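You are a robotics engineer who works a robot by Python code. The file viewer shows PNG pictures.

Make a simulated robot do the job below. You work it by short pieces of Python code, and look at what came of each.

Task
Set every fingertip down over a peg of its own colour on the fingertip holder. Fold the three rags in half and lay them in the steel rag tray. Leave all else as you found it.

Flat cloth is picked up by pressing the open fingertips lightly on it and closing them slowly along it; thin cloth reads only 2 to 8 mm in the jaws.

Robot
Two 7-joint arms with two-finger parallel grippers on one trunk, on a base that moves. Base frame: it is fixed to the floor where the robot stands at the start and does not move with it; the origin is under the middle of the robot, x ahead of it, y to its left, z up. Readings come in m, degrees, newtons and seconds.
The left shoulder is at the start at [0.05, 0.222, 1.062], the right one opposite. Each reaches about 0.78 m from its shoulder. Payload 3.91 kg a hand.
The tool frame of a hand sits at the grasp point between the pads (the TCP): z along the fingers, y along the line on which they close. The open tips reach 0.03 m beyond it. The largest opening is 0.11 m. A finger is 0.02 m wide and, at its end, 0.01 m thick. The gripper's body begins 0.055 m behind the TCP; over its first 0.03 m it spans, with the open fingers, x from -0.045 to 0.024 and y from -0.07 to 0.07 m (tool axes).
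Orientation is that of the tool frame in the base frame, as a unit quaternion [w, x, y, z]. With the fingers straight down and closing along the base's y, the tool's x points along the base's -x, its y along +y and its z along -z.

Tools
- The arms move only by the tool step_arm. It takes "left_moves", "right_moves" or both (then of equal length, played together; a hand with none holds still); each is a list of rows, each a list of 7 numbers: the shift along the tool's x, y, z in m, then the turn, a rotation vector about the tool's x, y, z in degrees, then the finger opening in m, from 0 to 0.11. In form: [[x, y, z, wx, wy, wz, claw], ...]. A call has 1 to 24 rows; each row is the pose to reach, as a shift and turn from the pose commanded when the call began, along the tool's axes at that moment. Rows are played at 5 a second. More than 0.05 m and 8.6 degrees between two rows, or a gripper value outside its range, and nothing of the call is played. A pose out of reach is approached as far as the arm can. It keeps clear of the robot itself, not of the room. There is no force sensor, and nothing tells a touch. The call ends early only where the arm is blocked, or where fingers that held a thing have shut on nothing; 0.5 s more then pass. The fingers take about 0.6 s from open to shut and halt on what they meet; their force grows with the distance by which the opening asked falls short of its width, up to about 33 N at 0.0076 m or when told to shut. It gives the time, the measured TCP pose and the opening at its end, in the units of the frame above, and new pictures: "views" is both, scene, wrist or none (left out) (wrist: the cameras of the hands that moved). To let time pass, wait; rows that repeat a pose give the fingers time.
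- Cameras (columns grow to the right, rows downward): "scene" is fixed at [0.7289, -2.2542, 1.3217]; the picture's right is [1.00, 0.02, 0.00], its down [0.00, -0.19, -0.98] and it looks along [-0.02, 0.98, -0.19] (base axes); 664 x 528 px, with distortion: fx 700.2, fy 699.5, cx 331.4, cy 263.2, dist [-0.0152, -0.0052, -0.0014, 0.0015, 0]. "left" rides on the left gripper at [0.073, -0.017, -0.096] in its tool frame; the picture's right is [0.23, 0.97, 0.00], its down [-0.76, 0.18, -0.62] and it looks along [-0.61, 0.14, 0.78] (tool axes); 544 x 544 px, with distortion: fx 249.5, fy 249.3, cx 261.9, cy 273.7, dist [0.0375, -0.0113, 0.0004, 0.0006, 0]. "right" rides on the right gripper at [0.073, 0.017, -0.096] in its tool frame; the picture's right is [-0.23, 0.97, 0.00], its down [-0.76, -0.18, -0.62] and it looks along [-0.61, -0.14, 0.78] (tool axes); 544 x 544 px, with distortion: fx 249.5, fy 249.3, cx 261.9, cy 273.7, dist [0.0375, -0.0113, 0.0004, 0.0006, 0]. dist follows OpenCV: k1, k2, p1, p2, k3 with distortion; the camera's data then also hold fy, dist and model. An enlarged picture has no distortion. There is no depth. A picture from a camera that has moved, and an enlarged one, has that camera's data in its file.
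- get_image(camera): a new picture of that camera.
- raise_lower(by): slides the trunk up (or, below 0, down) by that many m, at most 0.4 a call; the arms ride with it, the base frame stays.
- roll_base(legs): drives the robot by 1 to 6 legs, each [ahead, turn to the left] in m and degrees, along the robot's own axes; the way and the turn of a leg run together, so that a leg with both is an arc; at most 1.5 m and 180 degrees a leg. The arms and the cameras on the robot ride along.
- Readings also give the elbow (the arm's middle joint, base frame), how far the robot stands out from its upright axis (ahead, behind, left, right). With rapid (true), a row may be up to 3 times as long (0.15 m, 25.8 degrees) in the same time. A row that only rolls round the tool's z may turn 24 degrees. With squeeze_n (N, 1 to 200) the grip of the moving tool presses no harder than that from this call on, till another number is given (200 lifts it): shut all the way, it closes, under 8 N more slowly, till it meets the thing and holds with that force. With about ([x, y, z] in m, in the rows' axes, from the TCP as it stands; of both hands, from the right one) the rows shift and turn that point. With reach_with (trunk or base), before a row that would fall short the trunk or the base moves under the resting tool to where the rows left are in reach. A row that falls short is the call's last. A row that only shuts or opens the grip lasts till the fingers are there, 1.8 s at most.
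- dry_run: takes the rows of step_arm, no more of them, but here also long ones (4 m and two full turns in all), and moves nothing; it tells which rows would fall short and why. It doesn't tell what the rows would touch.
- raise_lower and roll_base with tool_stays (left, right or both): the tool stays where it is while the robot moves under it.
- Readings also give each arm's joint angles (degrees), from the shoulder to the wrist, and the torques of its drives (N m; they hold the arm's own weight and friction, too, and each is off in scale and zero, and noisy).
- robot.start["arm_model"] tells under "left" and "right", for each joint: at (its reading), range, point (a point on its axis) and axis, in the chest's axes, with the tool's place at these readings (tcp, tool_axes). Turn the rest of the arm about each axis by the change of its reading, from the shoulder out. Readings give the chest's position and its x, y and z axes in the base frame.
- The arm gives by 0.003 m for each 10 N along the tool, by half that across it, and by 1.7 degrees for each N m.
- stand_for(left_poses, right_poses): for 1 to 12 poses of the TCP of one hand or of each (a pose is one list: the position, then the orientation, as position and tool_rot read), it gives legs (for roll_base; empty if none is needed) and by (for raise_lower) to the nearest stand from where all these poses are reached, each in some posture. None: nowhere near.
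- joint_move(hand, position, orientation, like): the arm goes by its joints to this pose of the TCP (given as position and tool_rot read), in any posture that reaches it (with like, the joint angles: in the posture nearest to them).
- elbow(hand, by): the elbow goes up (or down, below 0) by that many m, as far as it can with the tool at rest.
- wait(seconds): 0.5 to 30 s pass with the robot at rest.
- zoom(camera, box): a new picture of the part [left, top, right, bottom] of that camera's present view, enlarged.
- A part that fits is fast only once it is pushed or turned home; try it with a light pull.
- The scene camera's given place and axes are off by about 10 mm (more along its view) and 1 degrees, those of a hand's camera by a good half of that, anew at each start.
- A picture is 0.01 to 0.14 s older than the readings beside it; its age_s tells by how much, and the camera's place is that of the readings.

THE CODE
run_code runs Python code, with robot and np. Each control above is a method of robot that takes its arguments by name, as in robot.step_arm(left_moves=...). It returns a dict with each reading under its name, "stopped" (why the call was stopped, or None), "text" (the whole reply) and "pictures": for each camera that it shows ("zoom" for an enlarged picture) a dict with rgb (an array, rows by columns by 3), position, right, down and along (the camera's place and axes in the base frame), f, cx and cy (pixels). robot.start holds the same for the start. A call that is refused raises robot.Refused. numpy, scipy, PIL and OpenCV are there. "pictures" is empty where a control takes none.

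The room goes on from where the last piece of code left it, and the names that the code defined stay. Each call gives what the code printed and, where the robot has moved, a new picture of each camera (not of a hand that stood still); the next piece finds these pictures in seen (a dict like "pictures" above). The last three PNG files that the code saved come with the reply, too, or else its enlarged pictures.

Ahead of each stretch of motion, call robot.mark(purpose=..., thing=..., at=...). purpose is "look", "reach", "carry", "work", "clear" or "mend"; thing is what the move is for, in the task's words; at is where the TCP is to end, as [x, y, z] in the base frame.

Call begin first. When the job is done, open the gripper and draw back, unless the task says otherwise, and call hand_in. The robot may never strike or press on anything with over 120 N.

Request:
begin()

```text
The code runs in /workdir/runs/start0.
time_s: 0.0
left_position: [0.3546, 0.1924, 1.0343]
left_tool_rot: [0.0, 0.0, 1.0, 0.0]
left_width: 0.11
left_joint angles: [126.5, 51.0, -100.1, 115.5, -61.6, 97.0, -115.8]
left_joint torques: [9.34, -2.48, 4.55, -2.23, 0.05, -0.03, 0.13]
left_elbow: [0.215, 0.441, 1.18]
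right_position: [0.362, -0.1767, 1.0017]
right_tool_rot: [0.003, -0.003, 1.0, 0.001]
right_width: 0.11
right_joint angles: [114.4, 49.6, -92.1, 117.2, -68.7, 97.0, -111.7]
right_joint torques: [10.58, -2.73, 4.47, -1.86, -0.12, -0.01, -0.15]
right_elbow: [0.24, -0.436, 1.148]
trunk travel left (down, up): [-0.304, 0.178]
robot x, y, heading: [0.0017, -0.0012, -0.0]
stands out: [0.41, 0.29, 0.5, 0.5]
chest position: [0.0, 0.0, 1.0624]
chest axes: [[1.0, 0.0, 0.0], [0.0, 1.0, 0.0], [0.0, 0.0, 1.0]]
at 0 s; pictures: scene, right, left
```

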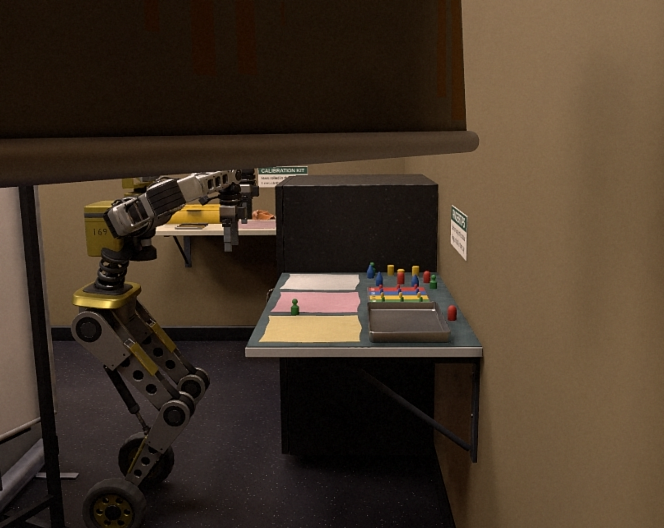

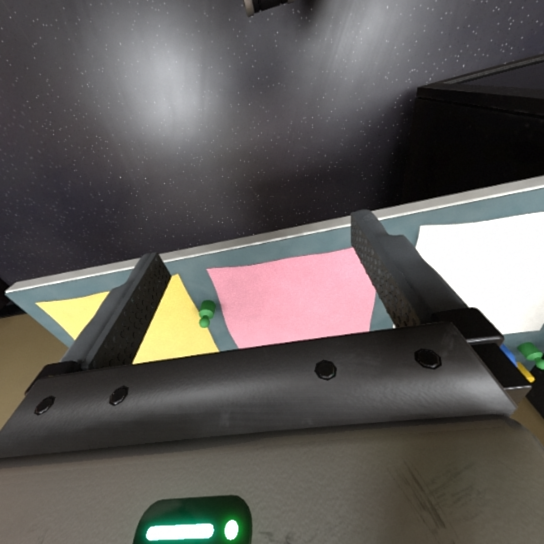

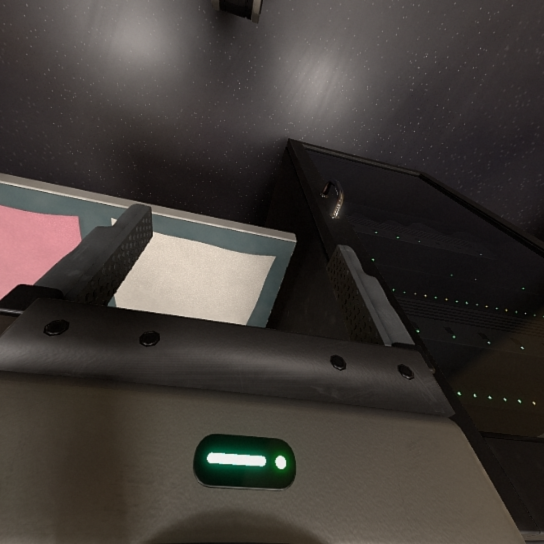

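```python
import json
print({k:v for k,v in robot.start.items() if k not in ('pictures','text')})
for c,p in robot.start['pictures'].items():
    print(c,{k:v for k,v in p.items() if k!='rgb'})
z1=robot.zoom(camera='scene',box=[240,240,490,370])
z2=robot.zoom(camera='scene',box=[355,250,465,335])
z3=robot.zoom(camera='scene',box=[400,170,510,280])
print({k:v for k,v in z1['pictures']['zoom'].items() if k!='rgb'}, z1['pictures']['zoom']['rgb'].shape)
```

```text
{'stopped': None, 'time_s': 0.0, 'left_position': [0.3546, 0.1924, 1.0343], 'left_tool_rot': [0.0, 0.0, 1.0, 0.0], 'left_width': 0.11, 'left_joint angles': [126.5, 51.0, -100.1, 115.5, -61.6, 97.0, -115.8], 'left_joint torques': [9.34, -2.48, 4.55, -2.23, 0.05, -0.03, 0.13], 'left_elbow': [0.215, 0.441, 1.18], 'right_position': [0.362, -0.1767, 1.0017], 'right_tool_rot': [0.003, -0.003, 1.0, 0.001], 'right_width': 0.11, 'right_joint angles': [114.4, 49.6, -92.1, 117.2, -68.7, 97.0, -111.7], 'right_joint torques': [10.58, -2.73, 4.47, -1.86, -0.12, -0.01, -0.15], 'right_elbow': [0.24, -0.436, 1.148], 'trunk travel left (down, up)': [-0.304, 0.178], 'robot x, y, heading': [0.0017, -0.0012, -0.0], 'stands out': [0.41, 0.29, 0.5, 0.5], 'chest position': [0.0, 0.0, 1.0624], 'chest axes': [[1.0, 0.0, 0.0], [0.0, 1.0, 0.0], [0.0, 0.0, 1.0]], 'arm_model': {'left': {'at': [126.45, 51.02, -100.14, 115.54, -61.58, 96.97, -115.81], 'range': [[-66.0, 170.0], [-23.0, 147.0], [-147.0, 147.0], [2.0, 144.0], [-164.0, 164.0], [-115.0, 115.0], [-172.0, 172.0]], 'point': [[0.05, 0.1578, 0.0], [0.05, 0.2222, 0.0], [0.0952, 0.2916, 0.0334], [0.215, 0.4412, 0.1175], [0.2701, 0.3675, 0.1381], [0.3546, 0.1925, 0.1619], [0.3546, 0.1925, 0.1069]], 'axis': [[0.0, -1.0, 0.0], [-0.5942, 0.0, 0.8043], [-0.5059, -0.7774, -0.3737], [0.4747, 0.1108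, -0.8731], [-0.4317, 0.8938, -0.1213], [0.9005, 0.4349, -0.0003], [0.0003, 0.0002, 1.0]], 'slides': [False, False, False, False, False, False, False], 'tcp': [0.3546, 0.1924, -0.0281], 'tool_axes': [[-1.0, 0.0006, 0.0003], [0.0006, 1.0, -0.0002], [-0.0003, -0.0002, -1.0]]}, 'right': {'at': [114.42, 49.56, -92.14, 117.19, -68.67, 96.99, -111.66], 'range': [[-66.0, 170.0], [-23.0, 147.0], [-147.0, 147.0], [2.0, 144.0], [-164.0, 164.0], [-115.0, 115.0], [-172.0, 172.0]], 'point': [[0.05, -0.1578, 0.0], [0.05, -0.2222, 0.0], [0.1027, -0.2902, 0.0239], [0.2399, -0.4358, 0.0854], [0.2901, -0.3582, 0.1044], [0.3606, -0.1772, 0.1293], [0.361, -0.1771, 0.0743]], 'axis': [[0.0, -1.0, 0.0], [0.4134, 0.0, -0.9106], [0.5906, -0.7611, 0.2681], [-0.3872, 0.0242, 0.9217], [0.3599, 0.9243, 0.1269], [-0.9315, 0.3636, -0.0062], [0.0077, 0.0026, -1.0]], 'slides': [False, False, False, False, False, False, False], 'tcp': [0.362, -0.1767, -0.0607], 'tool_axes': [[-1.0, -0.0059, -0.0077], [-0.0059, 1.0, 0.0025], [0.0077, 0.0026, -1.0]]}}}
scene {'position': array([ 0.7289, -2.2542,  1.3217]), 'right': array([0.9997, 0.0242, 0.    ]), 'down': array([ 0.0046, -0.1902, -0.9817]), 'along': array([-0.0237,  0.9814, -0.1903]), 'f': 700.2, 'cx': 331.4, 'cy': 263.2, 'fy': 699.5, 'dist': array([-0.0152, -0.0052, -0.0014,  0.0015,  0.    ]), 'model': 'radial', 'age_s': 0.036}
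right {'position': array([ 0.2882, -0.161 ,  1.0969]), 'right': array([0.2215, 0.9752, 0.0056]), 'down': array([ 0.7573, -0.1756,  0.629 ]), 'along': array([ 0.6143, -0.135 , -0.7774]), 'f': 249.5, 'cx': 261.9, 'cy': 273.7, 'fy': 249.3, 'dist': array([ 0.0375, -0.0113,  0.0004,  0.0006,  0.    ]), 'model': 'radial', 'age_s': 0.034}
left {'position': array([0.2818, 0.175 , 1.1298]), 'right': array([-2.266e-01,  9.740e-01,  8.000e-04]), 'down': array([0.7612, 0.1766, 0.624 ]), 'along': array([ 0.6076,  0.142 , -0.7814]), 'f': 249.5, 'cx': 261.9, 'cy': 273.7, 'fy': 249.3, 'dist': array([ 0.0375, -0.0113,  0.0004,  0.0006,  0.    ]), 'model': 'radial', 'age_s': 0.032}
{'position': array([ 0.7289, -2.2542,  1.3217]), 'right': array([0.9997, 0.0242, 0.    ]), 'down': array([ 0.0046, -0.1902, -0.9817]), 'along': array([-0.0237,  0.9814, -0.1903]), 'f': 1857.5, 'cx': 242.8, 'cy': 150.4, 'age_s': 0.036} (524, 664, 3)
at 0 s; pictures: 002_zoom.png, 003_zoom.png, 004_zoom.png
```

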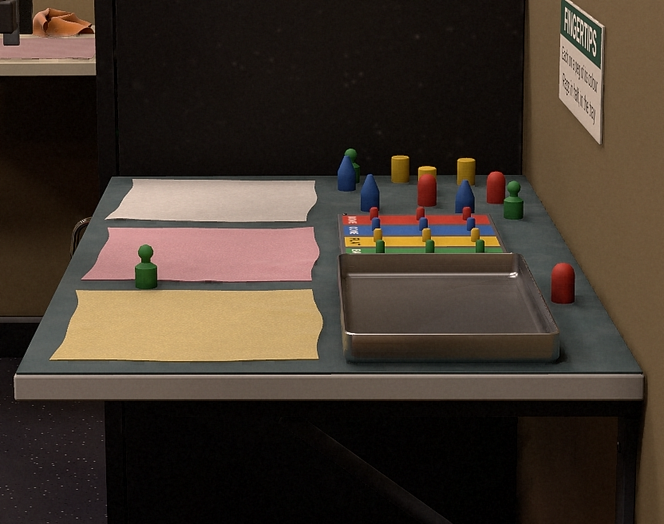

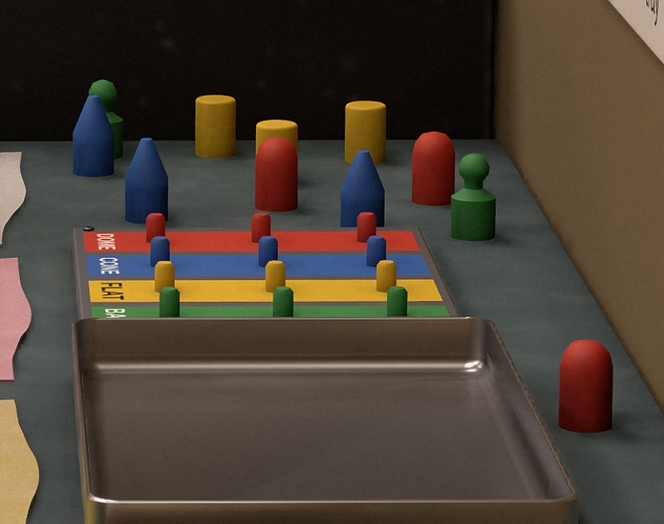

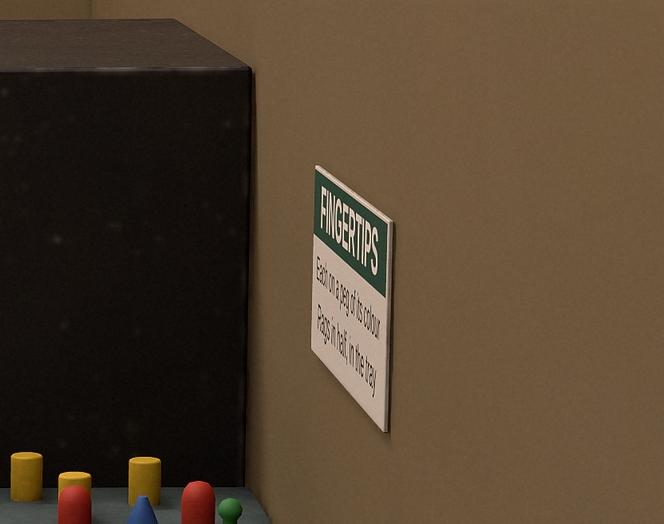

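```python
import cv2
from PIL import Image, ImageDraw
from scipy.spatial.transform import Rotation as Rot
np.set_printoptions(precision=4, suppress=True, linewidth=150)
def Kof(p): return np.array([[p['f'],0,p['cx']],[0,p.get('fy',p['f']),p['cy']],[0,0,1.]])
def Rof(p): return np.array([p['right'],p['down'],p['along']],float)
def ray(p,u,v):
    d=p.get('dist',None)
    if d is None: n=np.array([(u-p['cx'])/p['f'],(v-p['cy'])/p.get('fy',p['f'])])
    else: n=cv2.undistortPointsIter(np.array([[[u,v]]],float),Kof(p),np.array(d,float),None,None,(3,50,1e-9))[0,0]
    r=Rof(p).T@np.array([n[0],n[1],1.]); return np.array(p['position'],float), r/np.linalg.norm(r)
def onz(p,u,v,z):
    o,r=ray(p,u,v); return o+r*(z-o[2])/r[2]
def proj(p,X):
    X=np.atleast_2d(np.array(X,float)); c=(X-np.array(p['position']))@Rof(p).T
    d=p.get('dist',None); d=np.zeros(5) if d is None else np.array(d,float)
    uv,_=cv2.projectPoints(c,np.zeros(3),np.zeros(3),Kof(p),d); return uv[:,0,:].squeeze()
def tri(obs):
    A=np.zeros((3,3));b=np.zeros(3);rs=[]
    for p,u,v in obs:
        o,r=ray(p,u,v);M=np.eye(3)-np.outer(r,r);A+=M;b+=M@o;rs.append((o,M))
    X=np.linalg.solve(A,b); return X,[float(np.linalg.norm(M@(X-o))) for o,M in rs]
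S0=robot.start['pictures']
Z1=z1['pictures']['zoom'];Z2=z2['pictures']['zoom']
zr=robot.zoom(camera='right',box=[0,230,280,400])['pictures']['zoom']
zl=robot.zoom(camera='left',box=[60,170,330,350])['pictures']['zoom']
zr2=robot.zoom(camera='right',box=[400,160,544,400])['pictures']['zoom']
print(zr['rgb'].shape,zl['rgb'].shape)
```

```text
(544, 544, 3) (544, 544, 3)
at 0 s; pictures: 005_zoom.png, 006_zoom.png, 007_zoom.png
```

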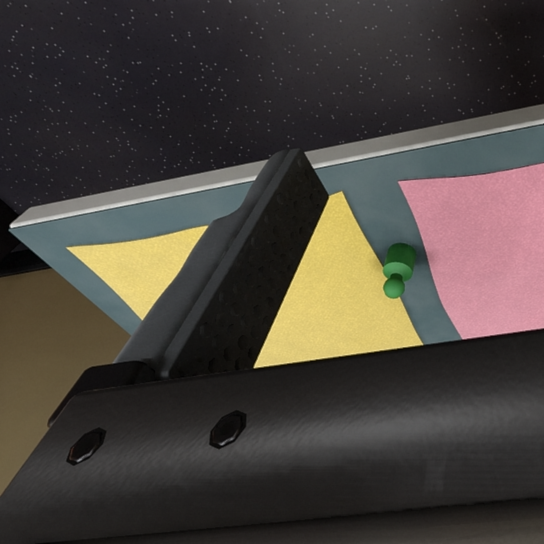

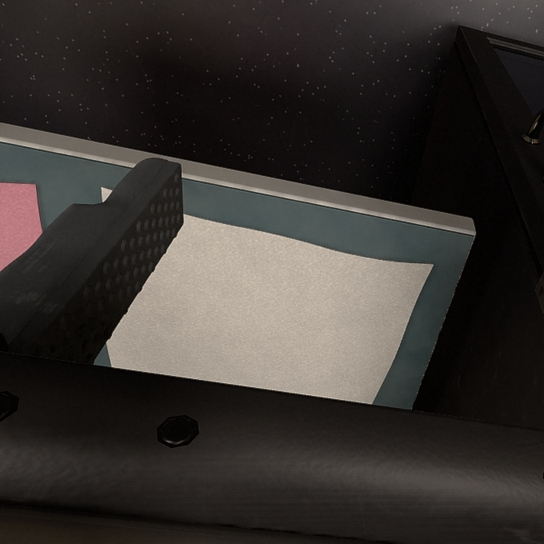

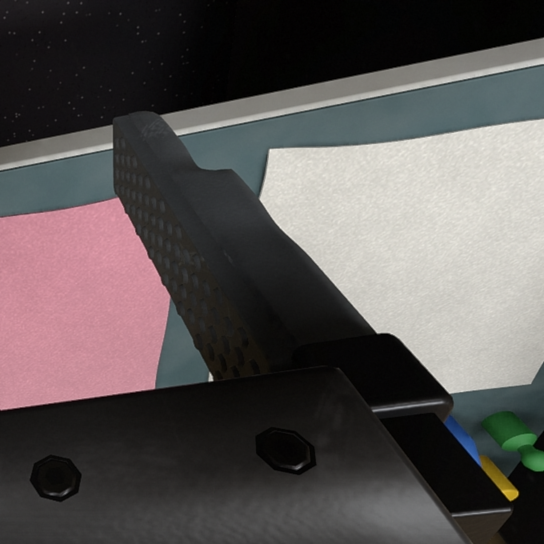

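```python
print('corner near-right',tri([(Z1,15,374),(zr,10,228)]))
print('corner near-left',tri([(Z1,112,177),(zl,474,234)]))
print('yellow c1',tri([(Z1,50,359),(zr,67,247)]))
print('yellow c2',tri([(Z1,77,291),(zr,342,191)]))
print('pink c1',tri([(Z1,81,280),(zr,398,181)]))
print('pink c2',tri([(Z1,110,228),(zl,35,184)]))
print('white c1',tri([(Z1,105,219),(zl,102,188),(zr2,269,149)]), tri([(zl,102,188),(zr2,269,149)]))
print('white c2',tri([(Z1,134,180),(zl,433,264)]))
print('green ball',tri([(Z1,146,252),(zr,393,288)]))
```

```text
corner near-right (array([ 0.4767, -0.6245,  0.7944]), [0.003746029190220087, 0.0037460291902200594])
corner near-left (array([0.4794, 0.2767, 0.7884]), [0.006937140404201417, 0.006937140404201336])
yellow c1 (array([ 0.5044, -0.5912,  0.798 ]), [0.0042156750027672165, 0.004215675002767349])
yellow c2 (array([ 0.5022, -0.34  ,  0.7948]), [0.003780508064116502, 0.003780508064116357])
pink c1 (array([ 0.502 , -0.2937,  0.7948]), [0.0031493664466133824, 0.0031493664466134145])
pink c2 (array([ 0.5076, -0.0463,  0.7931]), [0.006173312968593388, 0.00617331296859338])
white c1 (array([0.4956, 0.006 , 0.7955]), [0.006286568962278701, 0.005944183797858427, 0.00447220679092838]) (array([0.4875, 0.0055, 0.8033]), [0.0008337842667248929, 0.0008337842667249514])
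white c2 (array([0.5129, 0.2524, 0.7895]), [0.006323970397976152, 0.006323970397976429])
green ball (array([ 0.5767, -0.3201,  0.8336]), [0.00204613962739495, 0.0020461396273947757])
at 0 s; pictures: none, as the robot has not moved
```

```python
zt=0.794
for n,(u,v) in dict(tblFR=(643,374),tblFL=(524,176),y1=(50,359),y2=(77,291),y3=(313,289),y4=(318,358),p1=(81,280),p2=(110,228),p3=(314,227),p4=(311,281),w1=(105,219),w2=(134,180),w3=(316,181),w4=(306,221),trayb1=(345,362),trayb2=(558,362),green=(146,287)).items():
    print(n,onz(Z1,u,v,zt))
for n,(u,v,vt,w) in dict(b1=(93,172,96,41),g1=(103,154,80,40),b2=(146,219,138,42),y1=(215,154,98,40),y2=(277,182,123,41),y3=(365,160,104,41),r1=(276,206,137,42),r2=(433,201,132,42),b3=(362,226,151,43),g2=(473,236,153,44),r3=(586,426,340,53)).items():
    P=onz(Z2,u,v,zt); o,r=ray(Z2,u,vt); T=o+r*(P[1]-o[1])/r[1]
    print(n,P,'h',round(T[2]-zt,4),'d',round(w/Z2['f']*np.dot(P-o,Z2['along']),4))
for n,(u,v,vt,w) in dict(pr1=(155,240,214,19),pr2=(261,240,214,19),pr3=(367,240,214,19),pb1=(160,265,238,19),py1=(164,291,262,20),pg1=(169,318,288,20),pg3=(397,318,288,20)).items():
    P=onz(Z2,u,v,zt+0.008); o,r=ray(Z2,u,vt); T=o+r*(P[1]-o[1])/r[1]
    print(n,P,'h',round(T[2]-P[2],4),'d',round(w/Z2['f']*np.dot(P-o,Z2['along']),4))
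for uv in [(75,320),(490,318),(88,500),(575,497)]: print(onz(Z2,*uv,zt+0.03))
a=robot.zoom(camera='scene',box=[362,275,440,310])
b=robot.zoom(camera='scene',box=[362,295,470,350])
c=robot.zoom(camera='scene',box=[150,160,330,260])
```

```text
tblFR [ 1.0578 -0.6056  0.794 ]
tblFL [1.0595 0.2893 0.794 ]
y1 [ 0.506 -0.573  0.794]
y2 [ 0.5044 -0.33    0.794 ]
y3 [ 0.7578 -0.3158  0.794 ]
y4 [ 0.7593 -0.5637  0.794 ]
p1 [ 0.5037 -0.2844  0.794 ]
p2 [ 0.5122 -0.0374  0.794 ]
p3 [ 0.7628 -0.026   0.794 ]
p4 [ 0.756  -0.2825  0.794 ]
w1 [0.5013 0.0112 0.794 ]
w2 [0.5183 0.2491 0.794 ]
w3 [0.7692 0.2485 0.794 ]
w4 [0.7532 0.0062 0.794 ]
trayb1 [ 0.7845 -0.5756  0.794 ]
trayb2 [ 0.9847 -0.5708  0.794 ]
green [ 0.5772 -0.3119  0.794 ]
b1 [0.8095 0.1971 0.794 ] h 0.0459 d 0.0243
g1 [0.8171 0.2489 0.794 ] h 0.0455 d 0.0242
b2 [0.8355 0.0721 0.794 ] h 0.0466 d 0.0236
y1 [0.8847 0.2506 0.794 ] h 0.0345 d 0.0242
y2 [0.9164 0.1719 0.794 ] h 0.0353 d 0.024
y3 [0.9737 0.2353 0.794 ] h 0.0343 d 0.0246
r1 [0.9111 0.1074 0.794 ] h 0.0402 d 0.024
r2 [1.0021 0.1228 0.794 ] h 0.0404 d 0.0241
b3 [0.9554 0.0574 0.794 ] h 0.0428 d 0.024
g2 [1.0145 0.034  0.794 ] h 0.0469 d 0.0243
r3 [ 1.0205 -0.3557  0.794 ] h 0.041 d 0.0245
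pr1 [ 0.8365 -0.0145  0.802 ] h 0.0145 d 0.0103
pr2 [ 0.894  -0.0131  0.802 ] h 0.0145 d 0.0103
pr3 [ 0.9515 -0.0117  0.802 ] h 0.0145 d 0.0103
pb1 [ 0.8365 -0.0729  0.802 ] h 0.0147 d 0.0101
py1 [ 0.8359 -0.1307  0.802 ] h 0.0154 d 0.0103
pg1 [ 0.8358 -0.1876  0.802 ] h 0.0155 d 0.01
pg3 [ 0.9503 -0.1848  0.802 ] h 0.0155 d 0.01
[ 0.7859 -0.2801  0.824 ]
[ 0.9857 -0.2714  0.824 ]
[ 0.7833 -0.5816  0.824 ]
[ 0.9837 -0.5725  0.824 ]
at 0 s; pictures: 008_zoom.png, 009_zoom.png, 010_zoom.png
```

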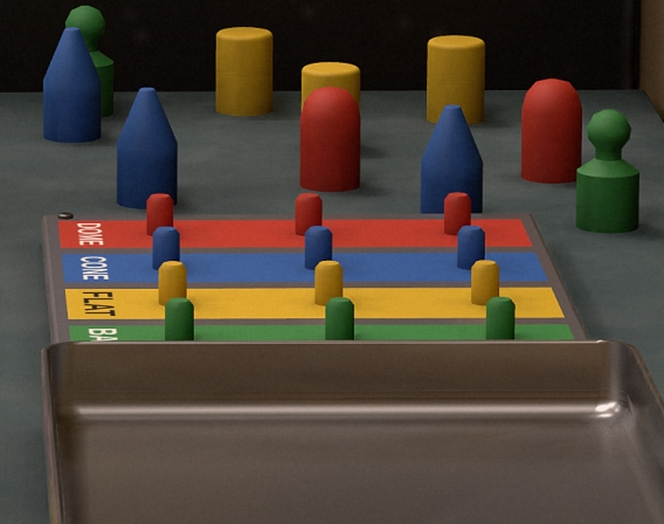

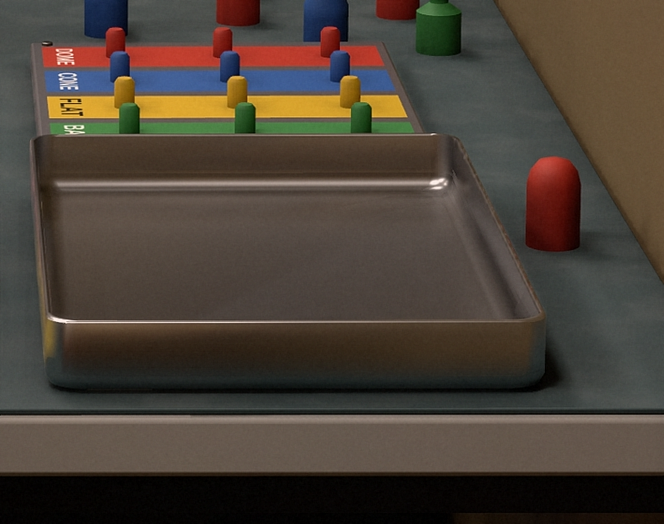

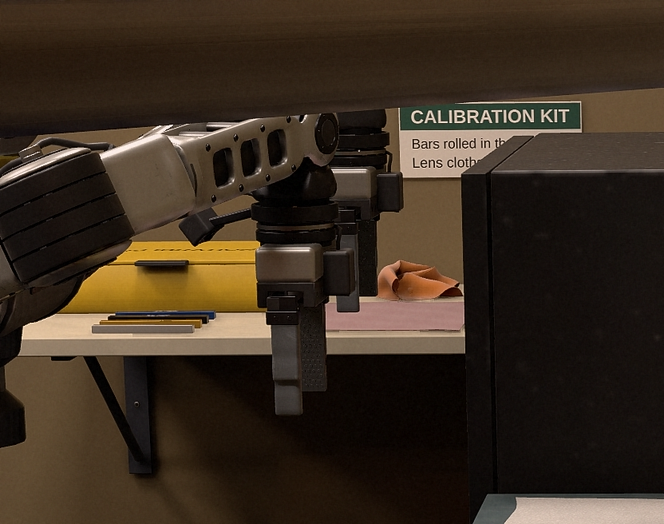

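```python
zb=robot.zoom(camera='scene',box=[40,170,340,528])['pictures']['zoom']
zk=robot.zoom(camera='scene',box=[240,150,520,480])['pictures']['zoom']
zl3=robot.zoom(camera='left',box=[260,120,544,420])['pictures']['zoom']
def ony(p,u,v,y):
    o,r=ray(p,u,v); return o+r*(y-o[1])/r[1]
def onx(p,u,v,x):
    o,r=ray(p,u,v); return o+r*(x-o[0])/r[0]
sc=S0['scene']
print('rack top front',ony(sc,277,185,0.32),ony(sc,438,184,0.32), 'bottom',onz(sc,282,456,0.0))
print(tri([(sc,282,455),(S0['left'],289,139),(S0['right'],418,88)]))
```

```text
rack top front [0.4667 0.32   1.1145] [1.056  0.32   1.1191] bottom [0.4619 0.4004 0.    ]
(array([0.4603, 0.3328, 0.0396]), [0.00860041225646069, 0.011054513120666387, 0.009884651718973554])
at 0 s; pictures: 011_zoom.png, 012_zoom.png, 013_zoom.png
```

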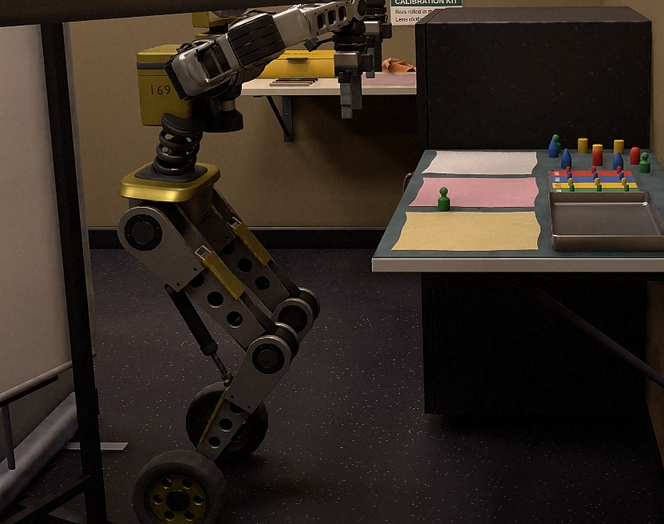

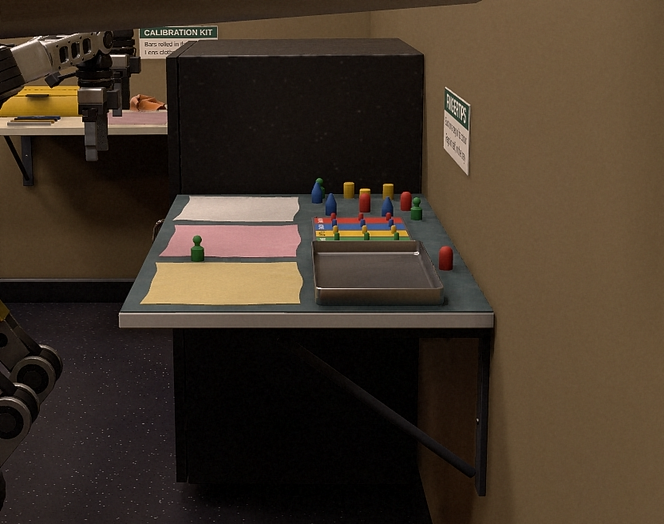

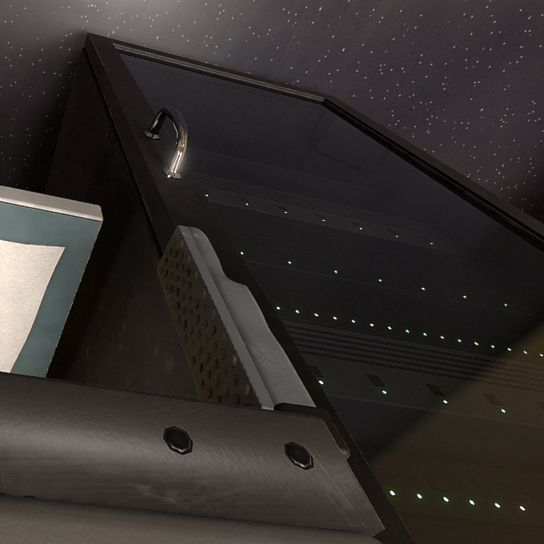

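```python
for n,(u,v,y) in dict(hipfront=(205,190,-0.13),hipfront2=(220,170,0.13),hiprear=(121,192,-0.13),thigh=(250,295,-0.16),thighL=(240,222,0.16),kneeR=(299,342,-0.17),kneeL=(320,303,0.17),wheelR=(226,492,-0.22),wheelRc=(177,500,-0.26),chestlow=(243,125,0),chestlow2=(235,133,0)).items():
    print(n,ony(zb,u,v,y))
print('wheel L', onz(zb,226,424,0.11),'wheel R',onz(zb,177,500,0.11))
print('bracket',onx(zk,484,495,1.055),onx(zk,486,330,1.055))
P=onx(zk,484,495,1.055)
print(ony(zk,300,345,P[1]),ony(zk,470,472,P[1]),ony(zk,120,328,-0.62))
a=robot.zoom(camera='scene',box=[330,340,500,480])['pictures']['zoom']
Image.fromarray(np.clip((a['rgb']/255.)**0.45*255*1.3,0,255).astype('uint8')).save('br.png')
a=robot.zoom(camera='scene',box=[60,160,260,360])['pictures']['zoom'];zc=a
Image.fromarray(np.clip((a['rgb']/255.)**0.6*255*1.2,0,255).astype('uint8')).save('body.png')
a=robot.get_image(camera='scene')['pictures']['scene']
Image.fromarray(np.clip((a['rgb']/255.)**0.5*255*1.2,0,255).astype('uint8')).resize((1328,1056)).save('all.png')
```

```text
hipfront [ 0.0444 -0.13    0.7864]
hipfront2 [0.    0.13  0.771]
hiprear [-0.1399 -0.13    0.7808]
thigh [ 0.14   -0.16    0.5588]
thighL [0.0339 0.16   0.6322]
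kneeR [ 0.2457 -0.17    0.4553]
kneeL [0.224  0.17   0.4189]
wheelR [ 0.0823 -0.22    0.1235]
wheelRc [-0.013  -0.26    0.1266]
chestlow [0.0978 0.     0.9062]
chestlow2 [0.0786 0.     0.8876]
wheel L [-0.0174  0.124   0.11  ] wheel R [-0.0233 -0.2323  0.11  ]
bracket [ 1.055  -0.6053  0.4895] [ 1.055  -0.5653  0.7518]
[ 0.7592 -0.6053  0.7384] [ 1.0313 -0.6053  0.5286] [ 0.4801 -0.62    0.7688]
at 0 s; pictures: br.png, body.png, all.png
```

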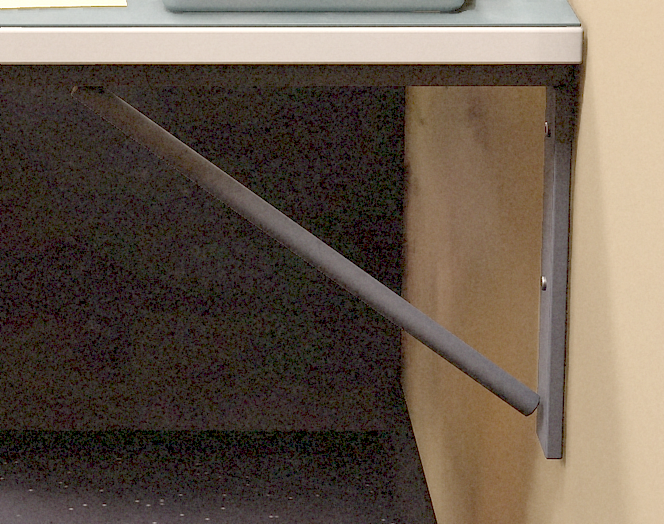

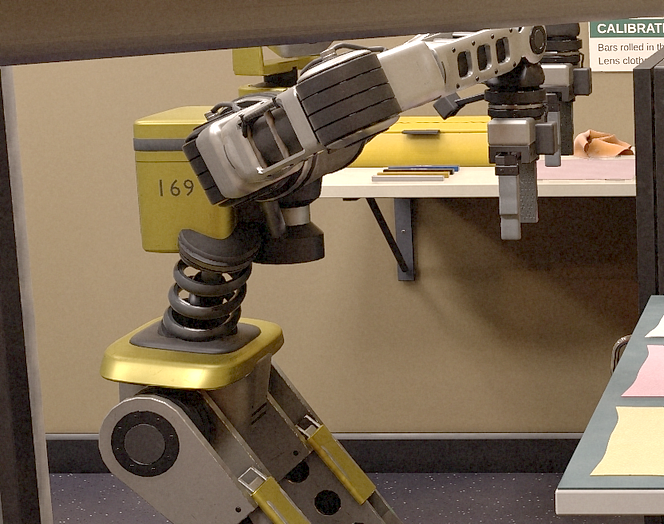

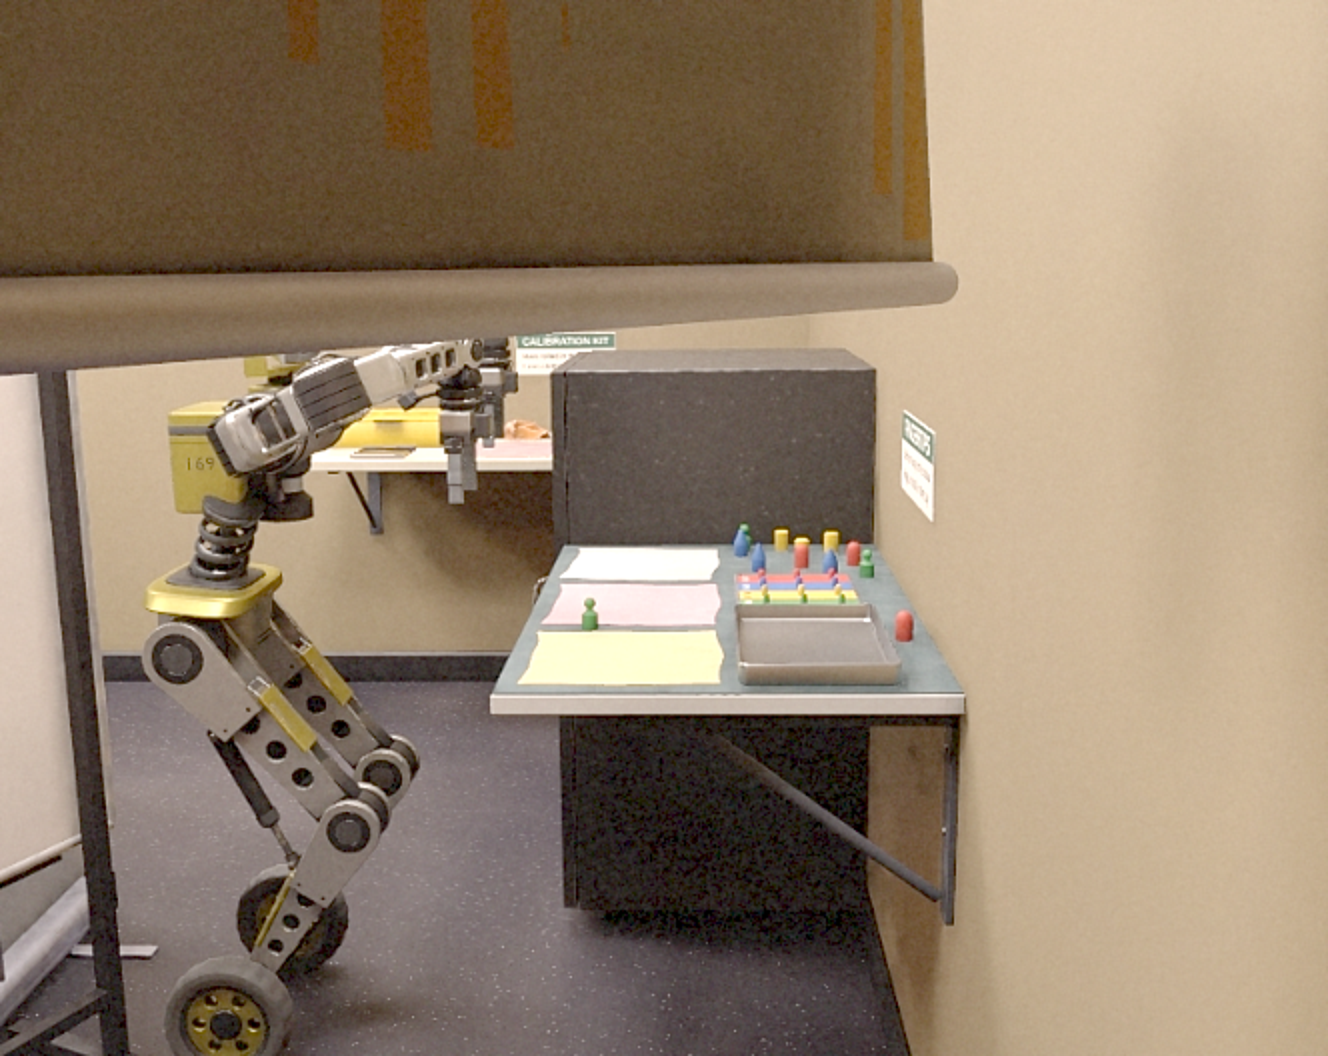

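```python
def bright(p,name,g=0.5,k=1.2):
    Image.fromarray(np.clip((p['rgb']/255.)**g*255*k,0,255).astype('uint8')).save(name)
zp1=robot.zoom(camera='scene',box=[0,390,170,528])['pictures']['zoom'];bright(zp1,'p1.png')
zp2=robot.zoom(camera='scene',box=[0,150,200,400])['pictures']['zoom'];bright(zp2,'p2.png')
a=robot.get_image(camera='right')['pictures']['right'];bright(a,'p3.png')
for uv in [(0,0),(0,100),(100,0),(0,250),(260,0)]: print(uv,onz(a,*uv,0))
r=robot.dry_run(left_moves=[[-0.2,0,0.1,0,0,0,0.05]]);print(r['text']);print(r.keys())
print([m for m in dir(robot) if not m.startswith('_')])
```

```text
(0, 0) [-0.0309 -0.8733  0.    ]
(0, 100) [ 0.1748 -1.0785  0.    ]
(100, 0) [ 0.0361 -0.5864  0.    ]
(0, 250) [ 0.7013 -1.617   0.    ]
(260, 0) [ 0.139  -0.1271  0.    ]
every row is in reach
dict_keys(['stopped', 'text', 'every row is in reach', 'pictures'])
['Refused', 'start']
at 0 s; pictures: scene, p1.png, p2.png, p3.png
```

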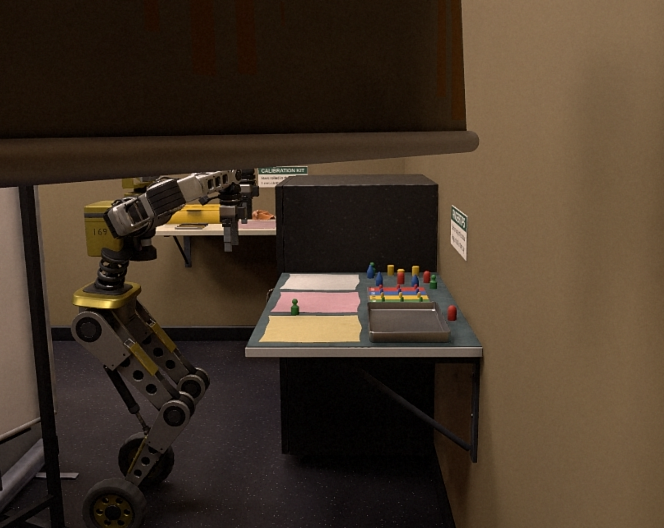

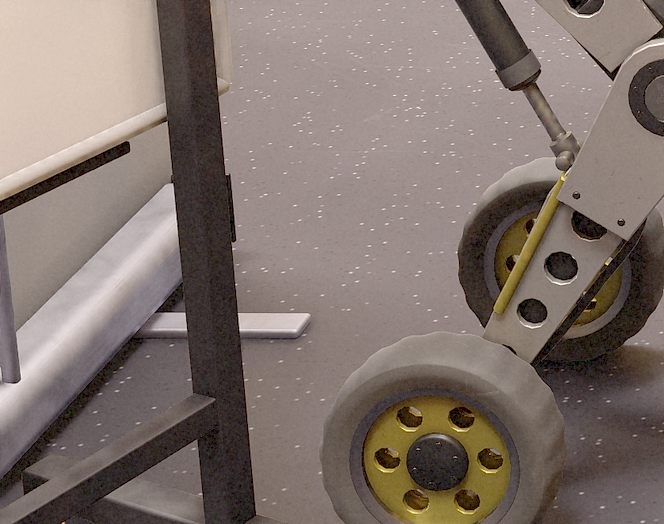

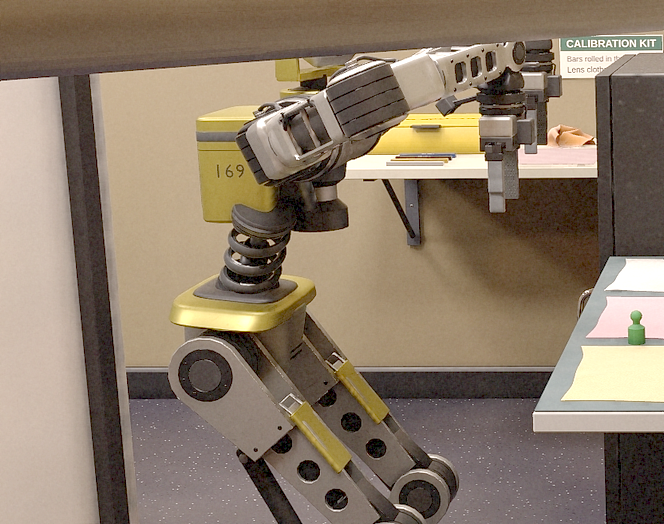

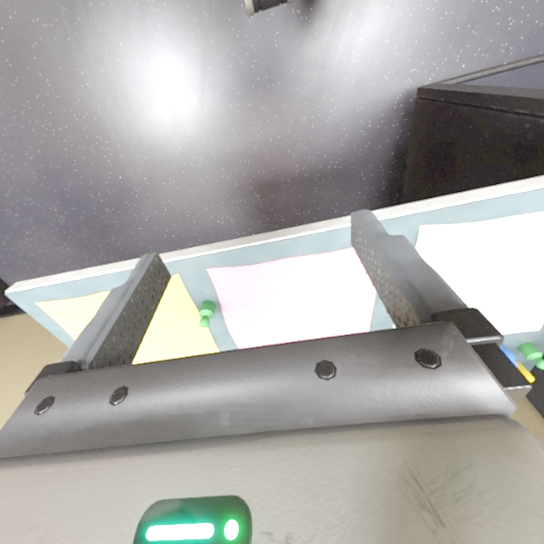

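```python
print('foot',onz(zp1,228,520,0.11),onz(zp1,40,465,0.11),'cross',onz(zp1,200,400,0.2),onz(zp1,0,505,0.2),'banner foot',onz(zp1,305,330,0.0))
AM=robot.start['arm_model']
def fk(h,q):
    m=AM[h];R=np.eye(3);t=np.zeros(3);pts=[];axs=[]
    for i in range(7):
        a=np.array(m['axis'][i]);a=a/np.linalg.norm(a);p=np.array(m['point'][i])
        pts.append(R@p+t);axs.append(R@a)
        Ri=Rot.from_rotvec(a*np.radians(q[i]-m['at'][i])).as_matrix()
        t=R@(p-Ri@p)+t;R=R@Ri
    return R@np.array(m['tcp'])+t,R@np.array(m['tool_axes']).T,np.array(pts),np.array(axs)
def ik(h,P,R,q0,iters=60,kc=0.0):
    q=np.array(q0,float);rg=np.array(AM[h]['range']);mid=rg.mean(1);hw=(rg[:,1]-rg[:,0])/2
    for it in range(iters):
        p,Rc,pts,axs=fk(h,q)
        e=np.r_[P-p,0.2*Rot.from_matrix(R@Rc.T).as_rotvec()]
        J=np.vstack([np.cross(axs,p-pts).T,0.2*axs.T])
        n=np.linalg.norm(e)
        if n<1e-4 and (kc==0 or it>20): break
        if n>0.05:e=e*0.05/n
        Ji=J.T@np.linalg.inv(J@J.T+1e-4*np.eye(6))
        dq=Ji@e
        if kc: dq+=(np.eye(7)-np.linalg.pinv(J)@J)@(-kc*((q-mid)/hw)**5)
        q=np.clip(q+np.degrees(dq),rg[:,0]+1,rg[:,1]-1)
    p,Rc,pts,axs=fk(h,q)
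    return q,np.linalg.norm(np.r_[P-p,0.2*Rot.from_matrix(R@Rc.T).as_rotvec()]),pts
def Rz(a): return Rot.from_euler('z',a,degrees=True).as_matrix()
def Ry(a): return Rot.from_euler('y',a,degrees=True).as_matrix()
def Rx(a): return Rot.from_euler('x',a,degrees=True).as_matrix()
RD=np.diag([-1.,1,-1])
def Rt(yaw,tilt): return Rz(yaw)@Ry(-tilt)@RD
print(Rt(0,25))
def trial(h,base,P,R,q0=None,kc=0.1):
    bx,by,hd,cz=base;C=np.array([bx,by,cz]);B=Rz(hd)
    q,e,pts=ik(h,B.T@(np.array(P)-C),B.T@R,AM[h]['at'] if q0 is None else q0,100,kc)
    return q,e,pts@B.T+C
tips=dict(b1=(0.8095,0.197),g1=(0.817,0.249),b2=(0.8355,0.072),y1=(0.885,0.25),y2=(0.916,0.172),y3=(0.974,0.235),r1=(0.911,0.107),r2=(1.002,0.123),b3=(0.955,0.057),g2=(1.0145,0.034),pr1=(0.836,-0.013),pr3=(0.951,-0.013),py1=(0.836,-0.13),py3=(0.951,-0.13),pg1=(0.836,-0.187),pg3=(0.951,-0.187))
for base in [(0.37,-0.2,0,1.06),(0.37,-0.15,0,1.06)]:
    print(base)
    for n,(x,y) in tips.items():
        R=Rt(0,25);q,e,pts=trial('left',base,np.array([x,y,0.81])-0.02*R[:,2],R)
        print(n,np.round(q),round(e,4),pts[3])
```

```text
foot [-0.1647 -0.3239  0.11  ] [-0.3594 -0.2454  0.11  ] cross [-0.1939 -0.2936  0.2   ] [-0.2821 -0.4513  0.2   ] banner foot [-0.309   0.1957  0.    ]
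[[-0.9063  0.      0.4226]
 [ 0.      1.      0.    ]
 [-0.4226  0.     -0.9063]]
(0.37, -0.2, 0, 1.06)
b1 [  93.   85. -105.  114. -109.   58. -146.] 0.0 [0.4645 0.3172 1.0573]
g1 [  94.   87. -105.  105. -102.   55. -158.] 0.0 [0.4539 0.3186 1.0569]
b2 [  94.   65. -106.  118. -117.   64. -120.] 0.0 [0.5619 0.2846 1.0633]
y1 [  92.   74. -104.   90.  -97.   54. -162.] 0.0 [0.5188 0.3037 1.0591]
y2 [  92.   64. -104.   91. -103.   56. -148.] 0.0 [0.5672 0.2817 1.0612]
y3 [  89.   56. -100.   65.  -90.   55. -169.] 0.0 [0.6022 0.2583 1.0518]
r1 [  93.   59. -105.   98. -108.   59. -134.] 0.0 [0.5905 0.2669 1.0641]
r2 [  90.   45. -102.   68.  -97.   56. -152.] 0.0 [0.646  0.2169 1.0558]
b3 [  93.   46. -105.   87. -106.   59. -132.] 0.0 [0.6398 0.2239 1.0652]
g2 [  91.   34. -104.   67. -100.   58. -141.] 0.0 [0.6784 0.1712 1.0583]
pr1 [  95.   50. -108.  118. -119.   68. -104.] 0.0 [0.6251 0.2385 1.0722]
pr3 [  94.   38. -106.   88. -108.   61. -122.] 0.0 [0.6675 0.1885 1.0696]
py1 [  98.   27. -111.  111. -116.   70.  -88.] 0.0 [0.6929 0.1386 1.0912]
py3 [  94.   19. -108.   81. -108.   64. -111.] 0.0 [0.7071 0.1019 1.0747]
pg1 [  99.   15. -111.  104. -112.   70.  -85.] 0.0 [0.7098 0.0822 1.0976]
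pg3 [  94.    9. -108.   74. -106.   65. -109.] 0.0 [0.7166 0.0513 1.0734]
(0.37, -0.15, 0, 1.06)
b1 [  93.   80. -106.  119. -114.   60. -134.] 0.0 [0.491  0.3619 1.0584]
g1 [  93.   84. -105.  112. -108.   57. -146.] 0.0 [0.4707 0.3662 1.0577]
b2 [  94.   57. -107.  119. -119.   67. -110.] 0.0 [0.599  0.3107 1.0677]
y1 [  93.   72. -105.   96. -103.   56. -151.] 0.0 [0.5317 0.3488 1.0604]
y2 [  93.   60. -105.   95. -107.   58. -138.] 0.0 [0.5871 0.3193 1.0633]
y3 [  90.   54. -102.   72.  -95.   55. -159.] 0.0 [0.61   0.3021 1.056 ]
r1 [  94.   53. -106.  100. -111.   61. -126.] 0.0 [0.6156 0.2973 1.0669]
r2 [  91.   40. -103.   71. -100.   57. -144.] 0.0 [0.6602 0.2491 1.0588]
b3 [  93.   40. -106.   88. -108.   60. -125.] 0.0 [0.6608 0.2481 1.0681]
g2 [  91.   28. -104.   67. -101.   59. -135.] 0.0 [0.6926 0.1934 1.06  ]
pr1 [  96.   40. -110.  116. -118.   69.  -96.] 0.0 [0.6587 0.25   1.0801]
pr3 [  94.   30. -107.   86. -109.   62. -116.] 0.0 [0.687  0.2048 1.0725]
py1 [  99.   17. -111.  105. -113.   70.  -85.] 0.0 [0.7083 0.1392 1.0971]
py3 [  94.   11. -108.   75. -106.   65. -109.] 0.0 [0.7159 0.1078 1.0738]
pg1 [  99.    6. -111.   96. -110.   71.  -83.] 0.0 [0.7157 0.0827 1.0983]
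pg3 [  93.    0. -107.   65. -104.   66. -109.] 0.0 [0.7176 0.0534 1.0685]
at 0 s; pictures: none, as the robot has not moved
```

```python
def Rq(q): return Rot.from_quat([q[1],q[2],q[3],q[0]]).as_matrix()
def qR(R):
    q=Rot.from_matrix(R).as_quat();return [float(q[3]),float(q[0]),float(q[1]),float(q[2])]
ST=dict(robot.start)
def pose(h,s=None):
    s=s or ST;return np.array(s[h+'_position']),Rq(s[h+'_tool_rot'])
fr1=robot.zoom(camera='right',box=[50,235,200,385])['pictures']['zoom']
fr2=robot.zoom(camera='right',box=[335,195,485,345])['pictures']['zoom']
def drawf(p,h,w,name):
    P,R=pose(h);im=Image.fromarray(np.clip((p['rgb']/255.)**0.6*255*1.2,0,255).astype('uint8')).resize((1088,1088),Image.BICUBIC);d=ImageDraw.Draw(im)
    for s in(-1,1):
        pts=[(x,s*w/2,z) for x,z in[(0.01,-0.04),(0.01,0.03),(-0.01,0.03),(-0.01,-0.04)]]
        uv=proj(p,np.array(pts)@R.T+P)*2+0.5
        d.line([tuple(a) for a in uv],fill=(255,0,0))
    im.save(name)
drawf(fr1,'right',0.11,'f1.png');drawf(fr2,'right',0.11,'f2.png')
# rack's front vertical edge from two vertical planes
def vline(obs):
    A=[];b=[]
    for p,u,v in obs:
        o,r=ray(p,u,v);n=np.array([-r[1],r[0]]);n/=np.linalg.norm(n);A.append(n);b.append(n@o[:2])
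    return np.linalg.lstsq(np.array(A),np.array(b),rcond=None)[0]
print(vline([(S0['left'],289,139),(S0['right'],418,88)]), vline([(zl3,87,35),(zl3,160,225),(sc,277,185),(S0['right'],418,88)]))
```

```text
[0.4514 0.3216] [0.4611 0.3262]
at 0 s; pictures: f1.png, f2.png
```

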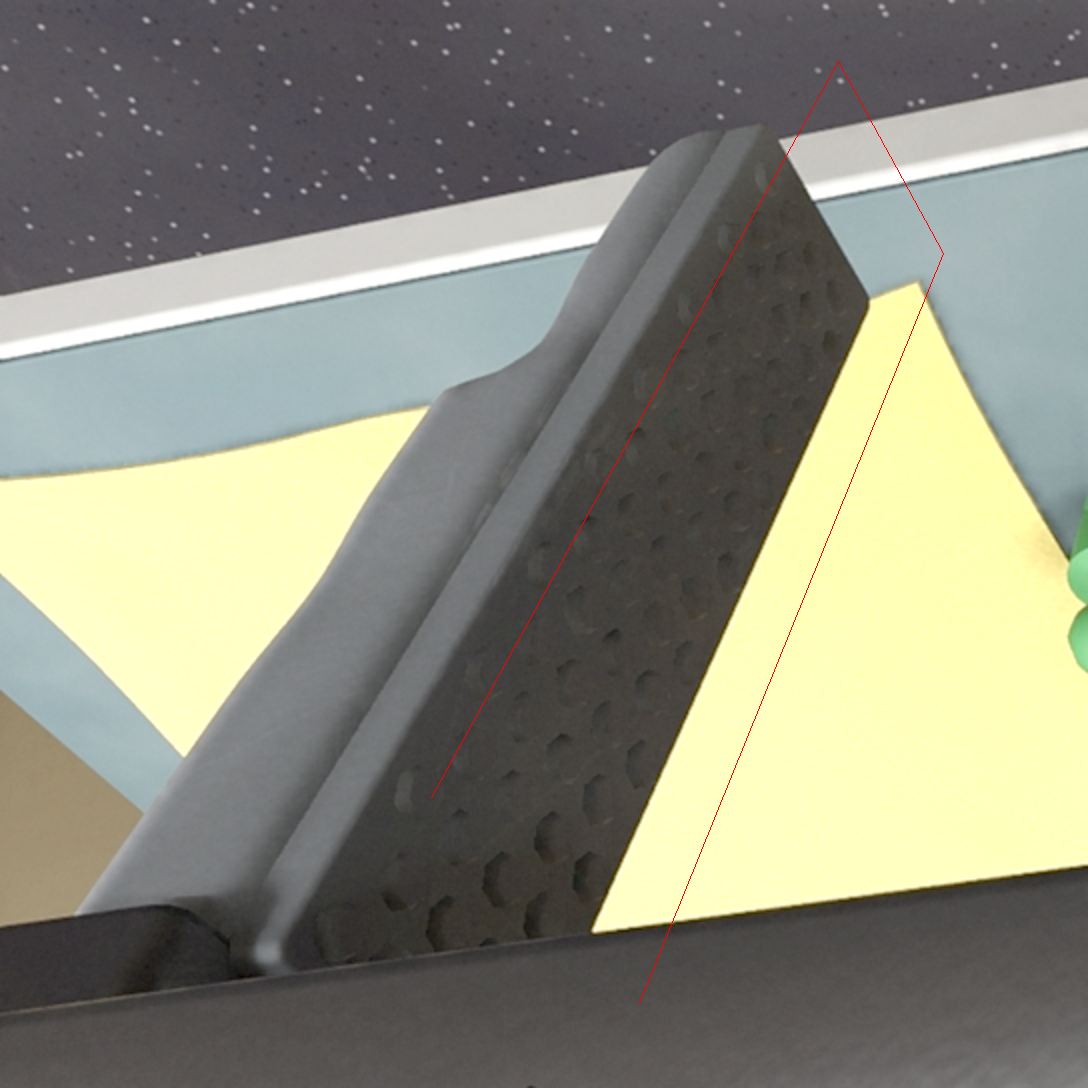

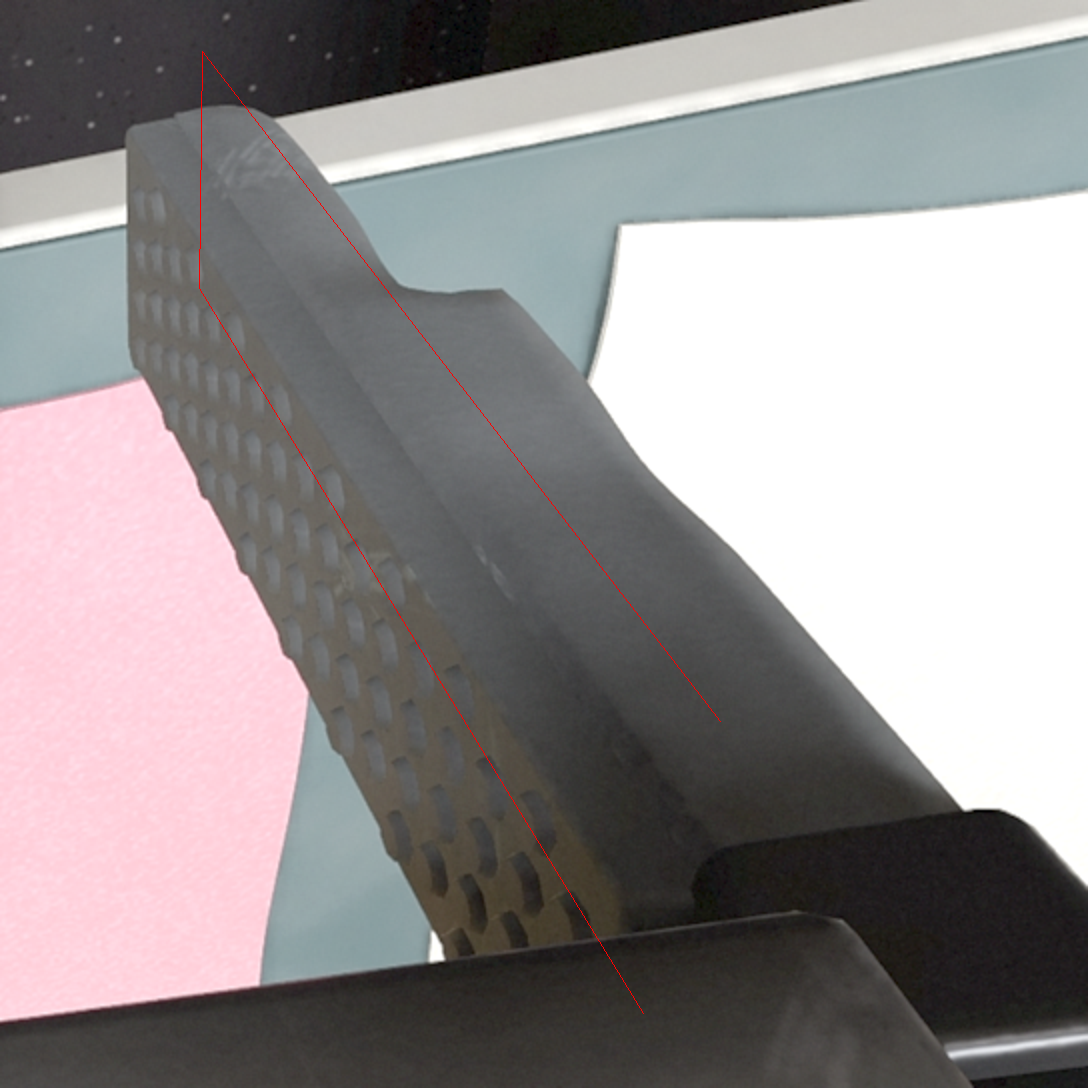

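```python
fl1=robot.zoom(camera='left',box=[35,180,185,330])['pictures']['zoom']
fl2=robot.zoom(camera='left',box=[305,225,455,375])['pictures']['zoom']
drawf(fl1,'left',0.11,'f1.png');drawf(fl2,'left',0.11,'f2.png')
```

```text
at 0 s; pictures: f1.png, f2.png
```

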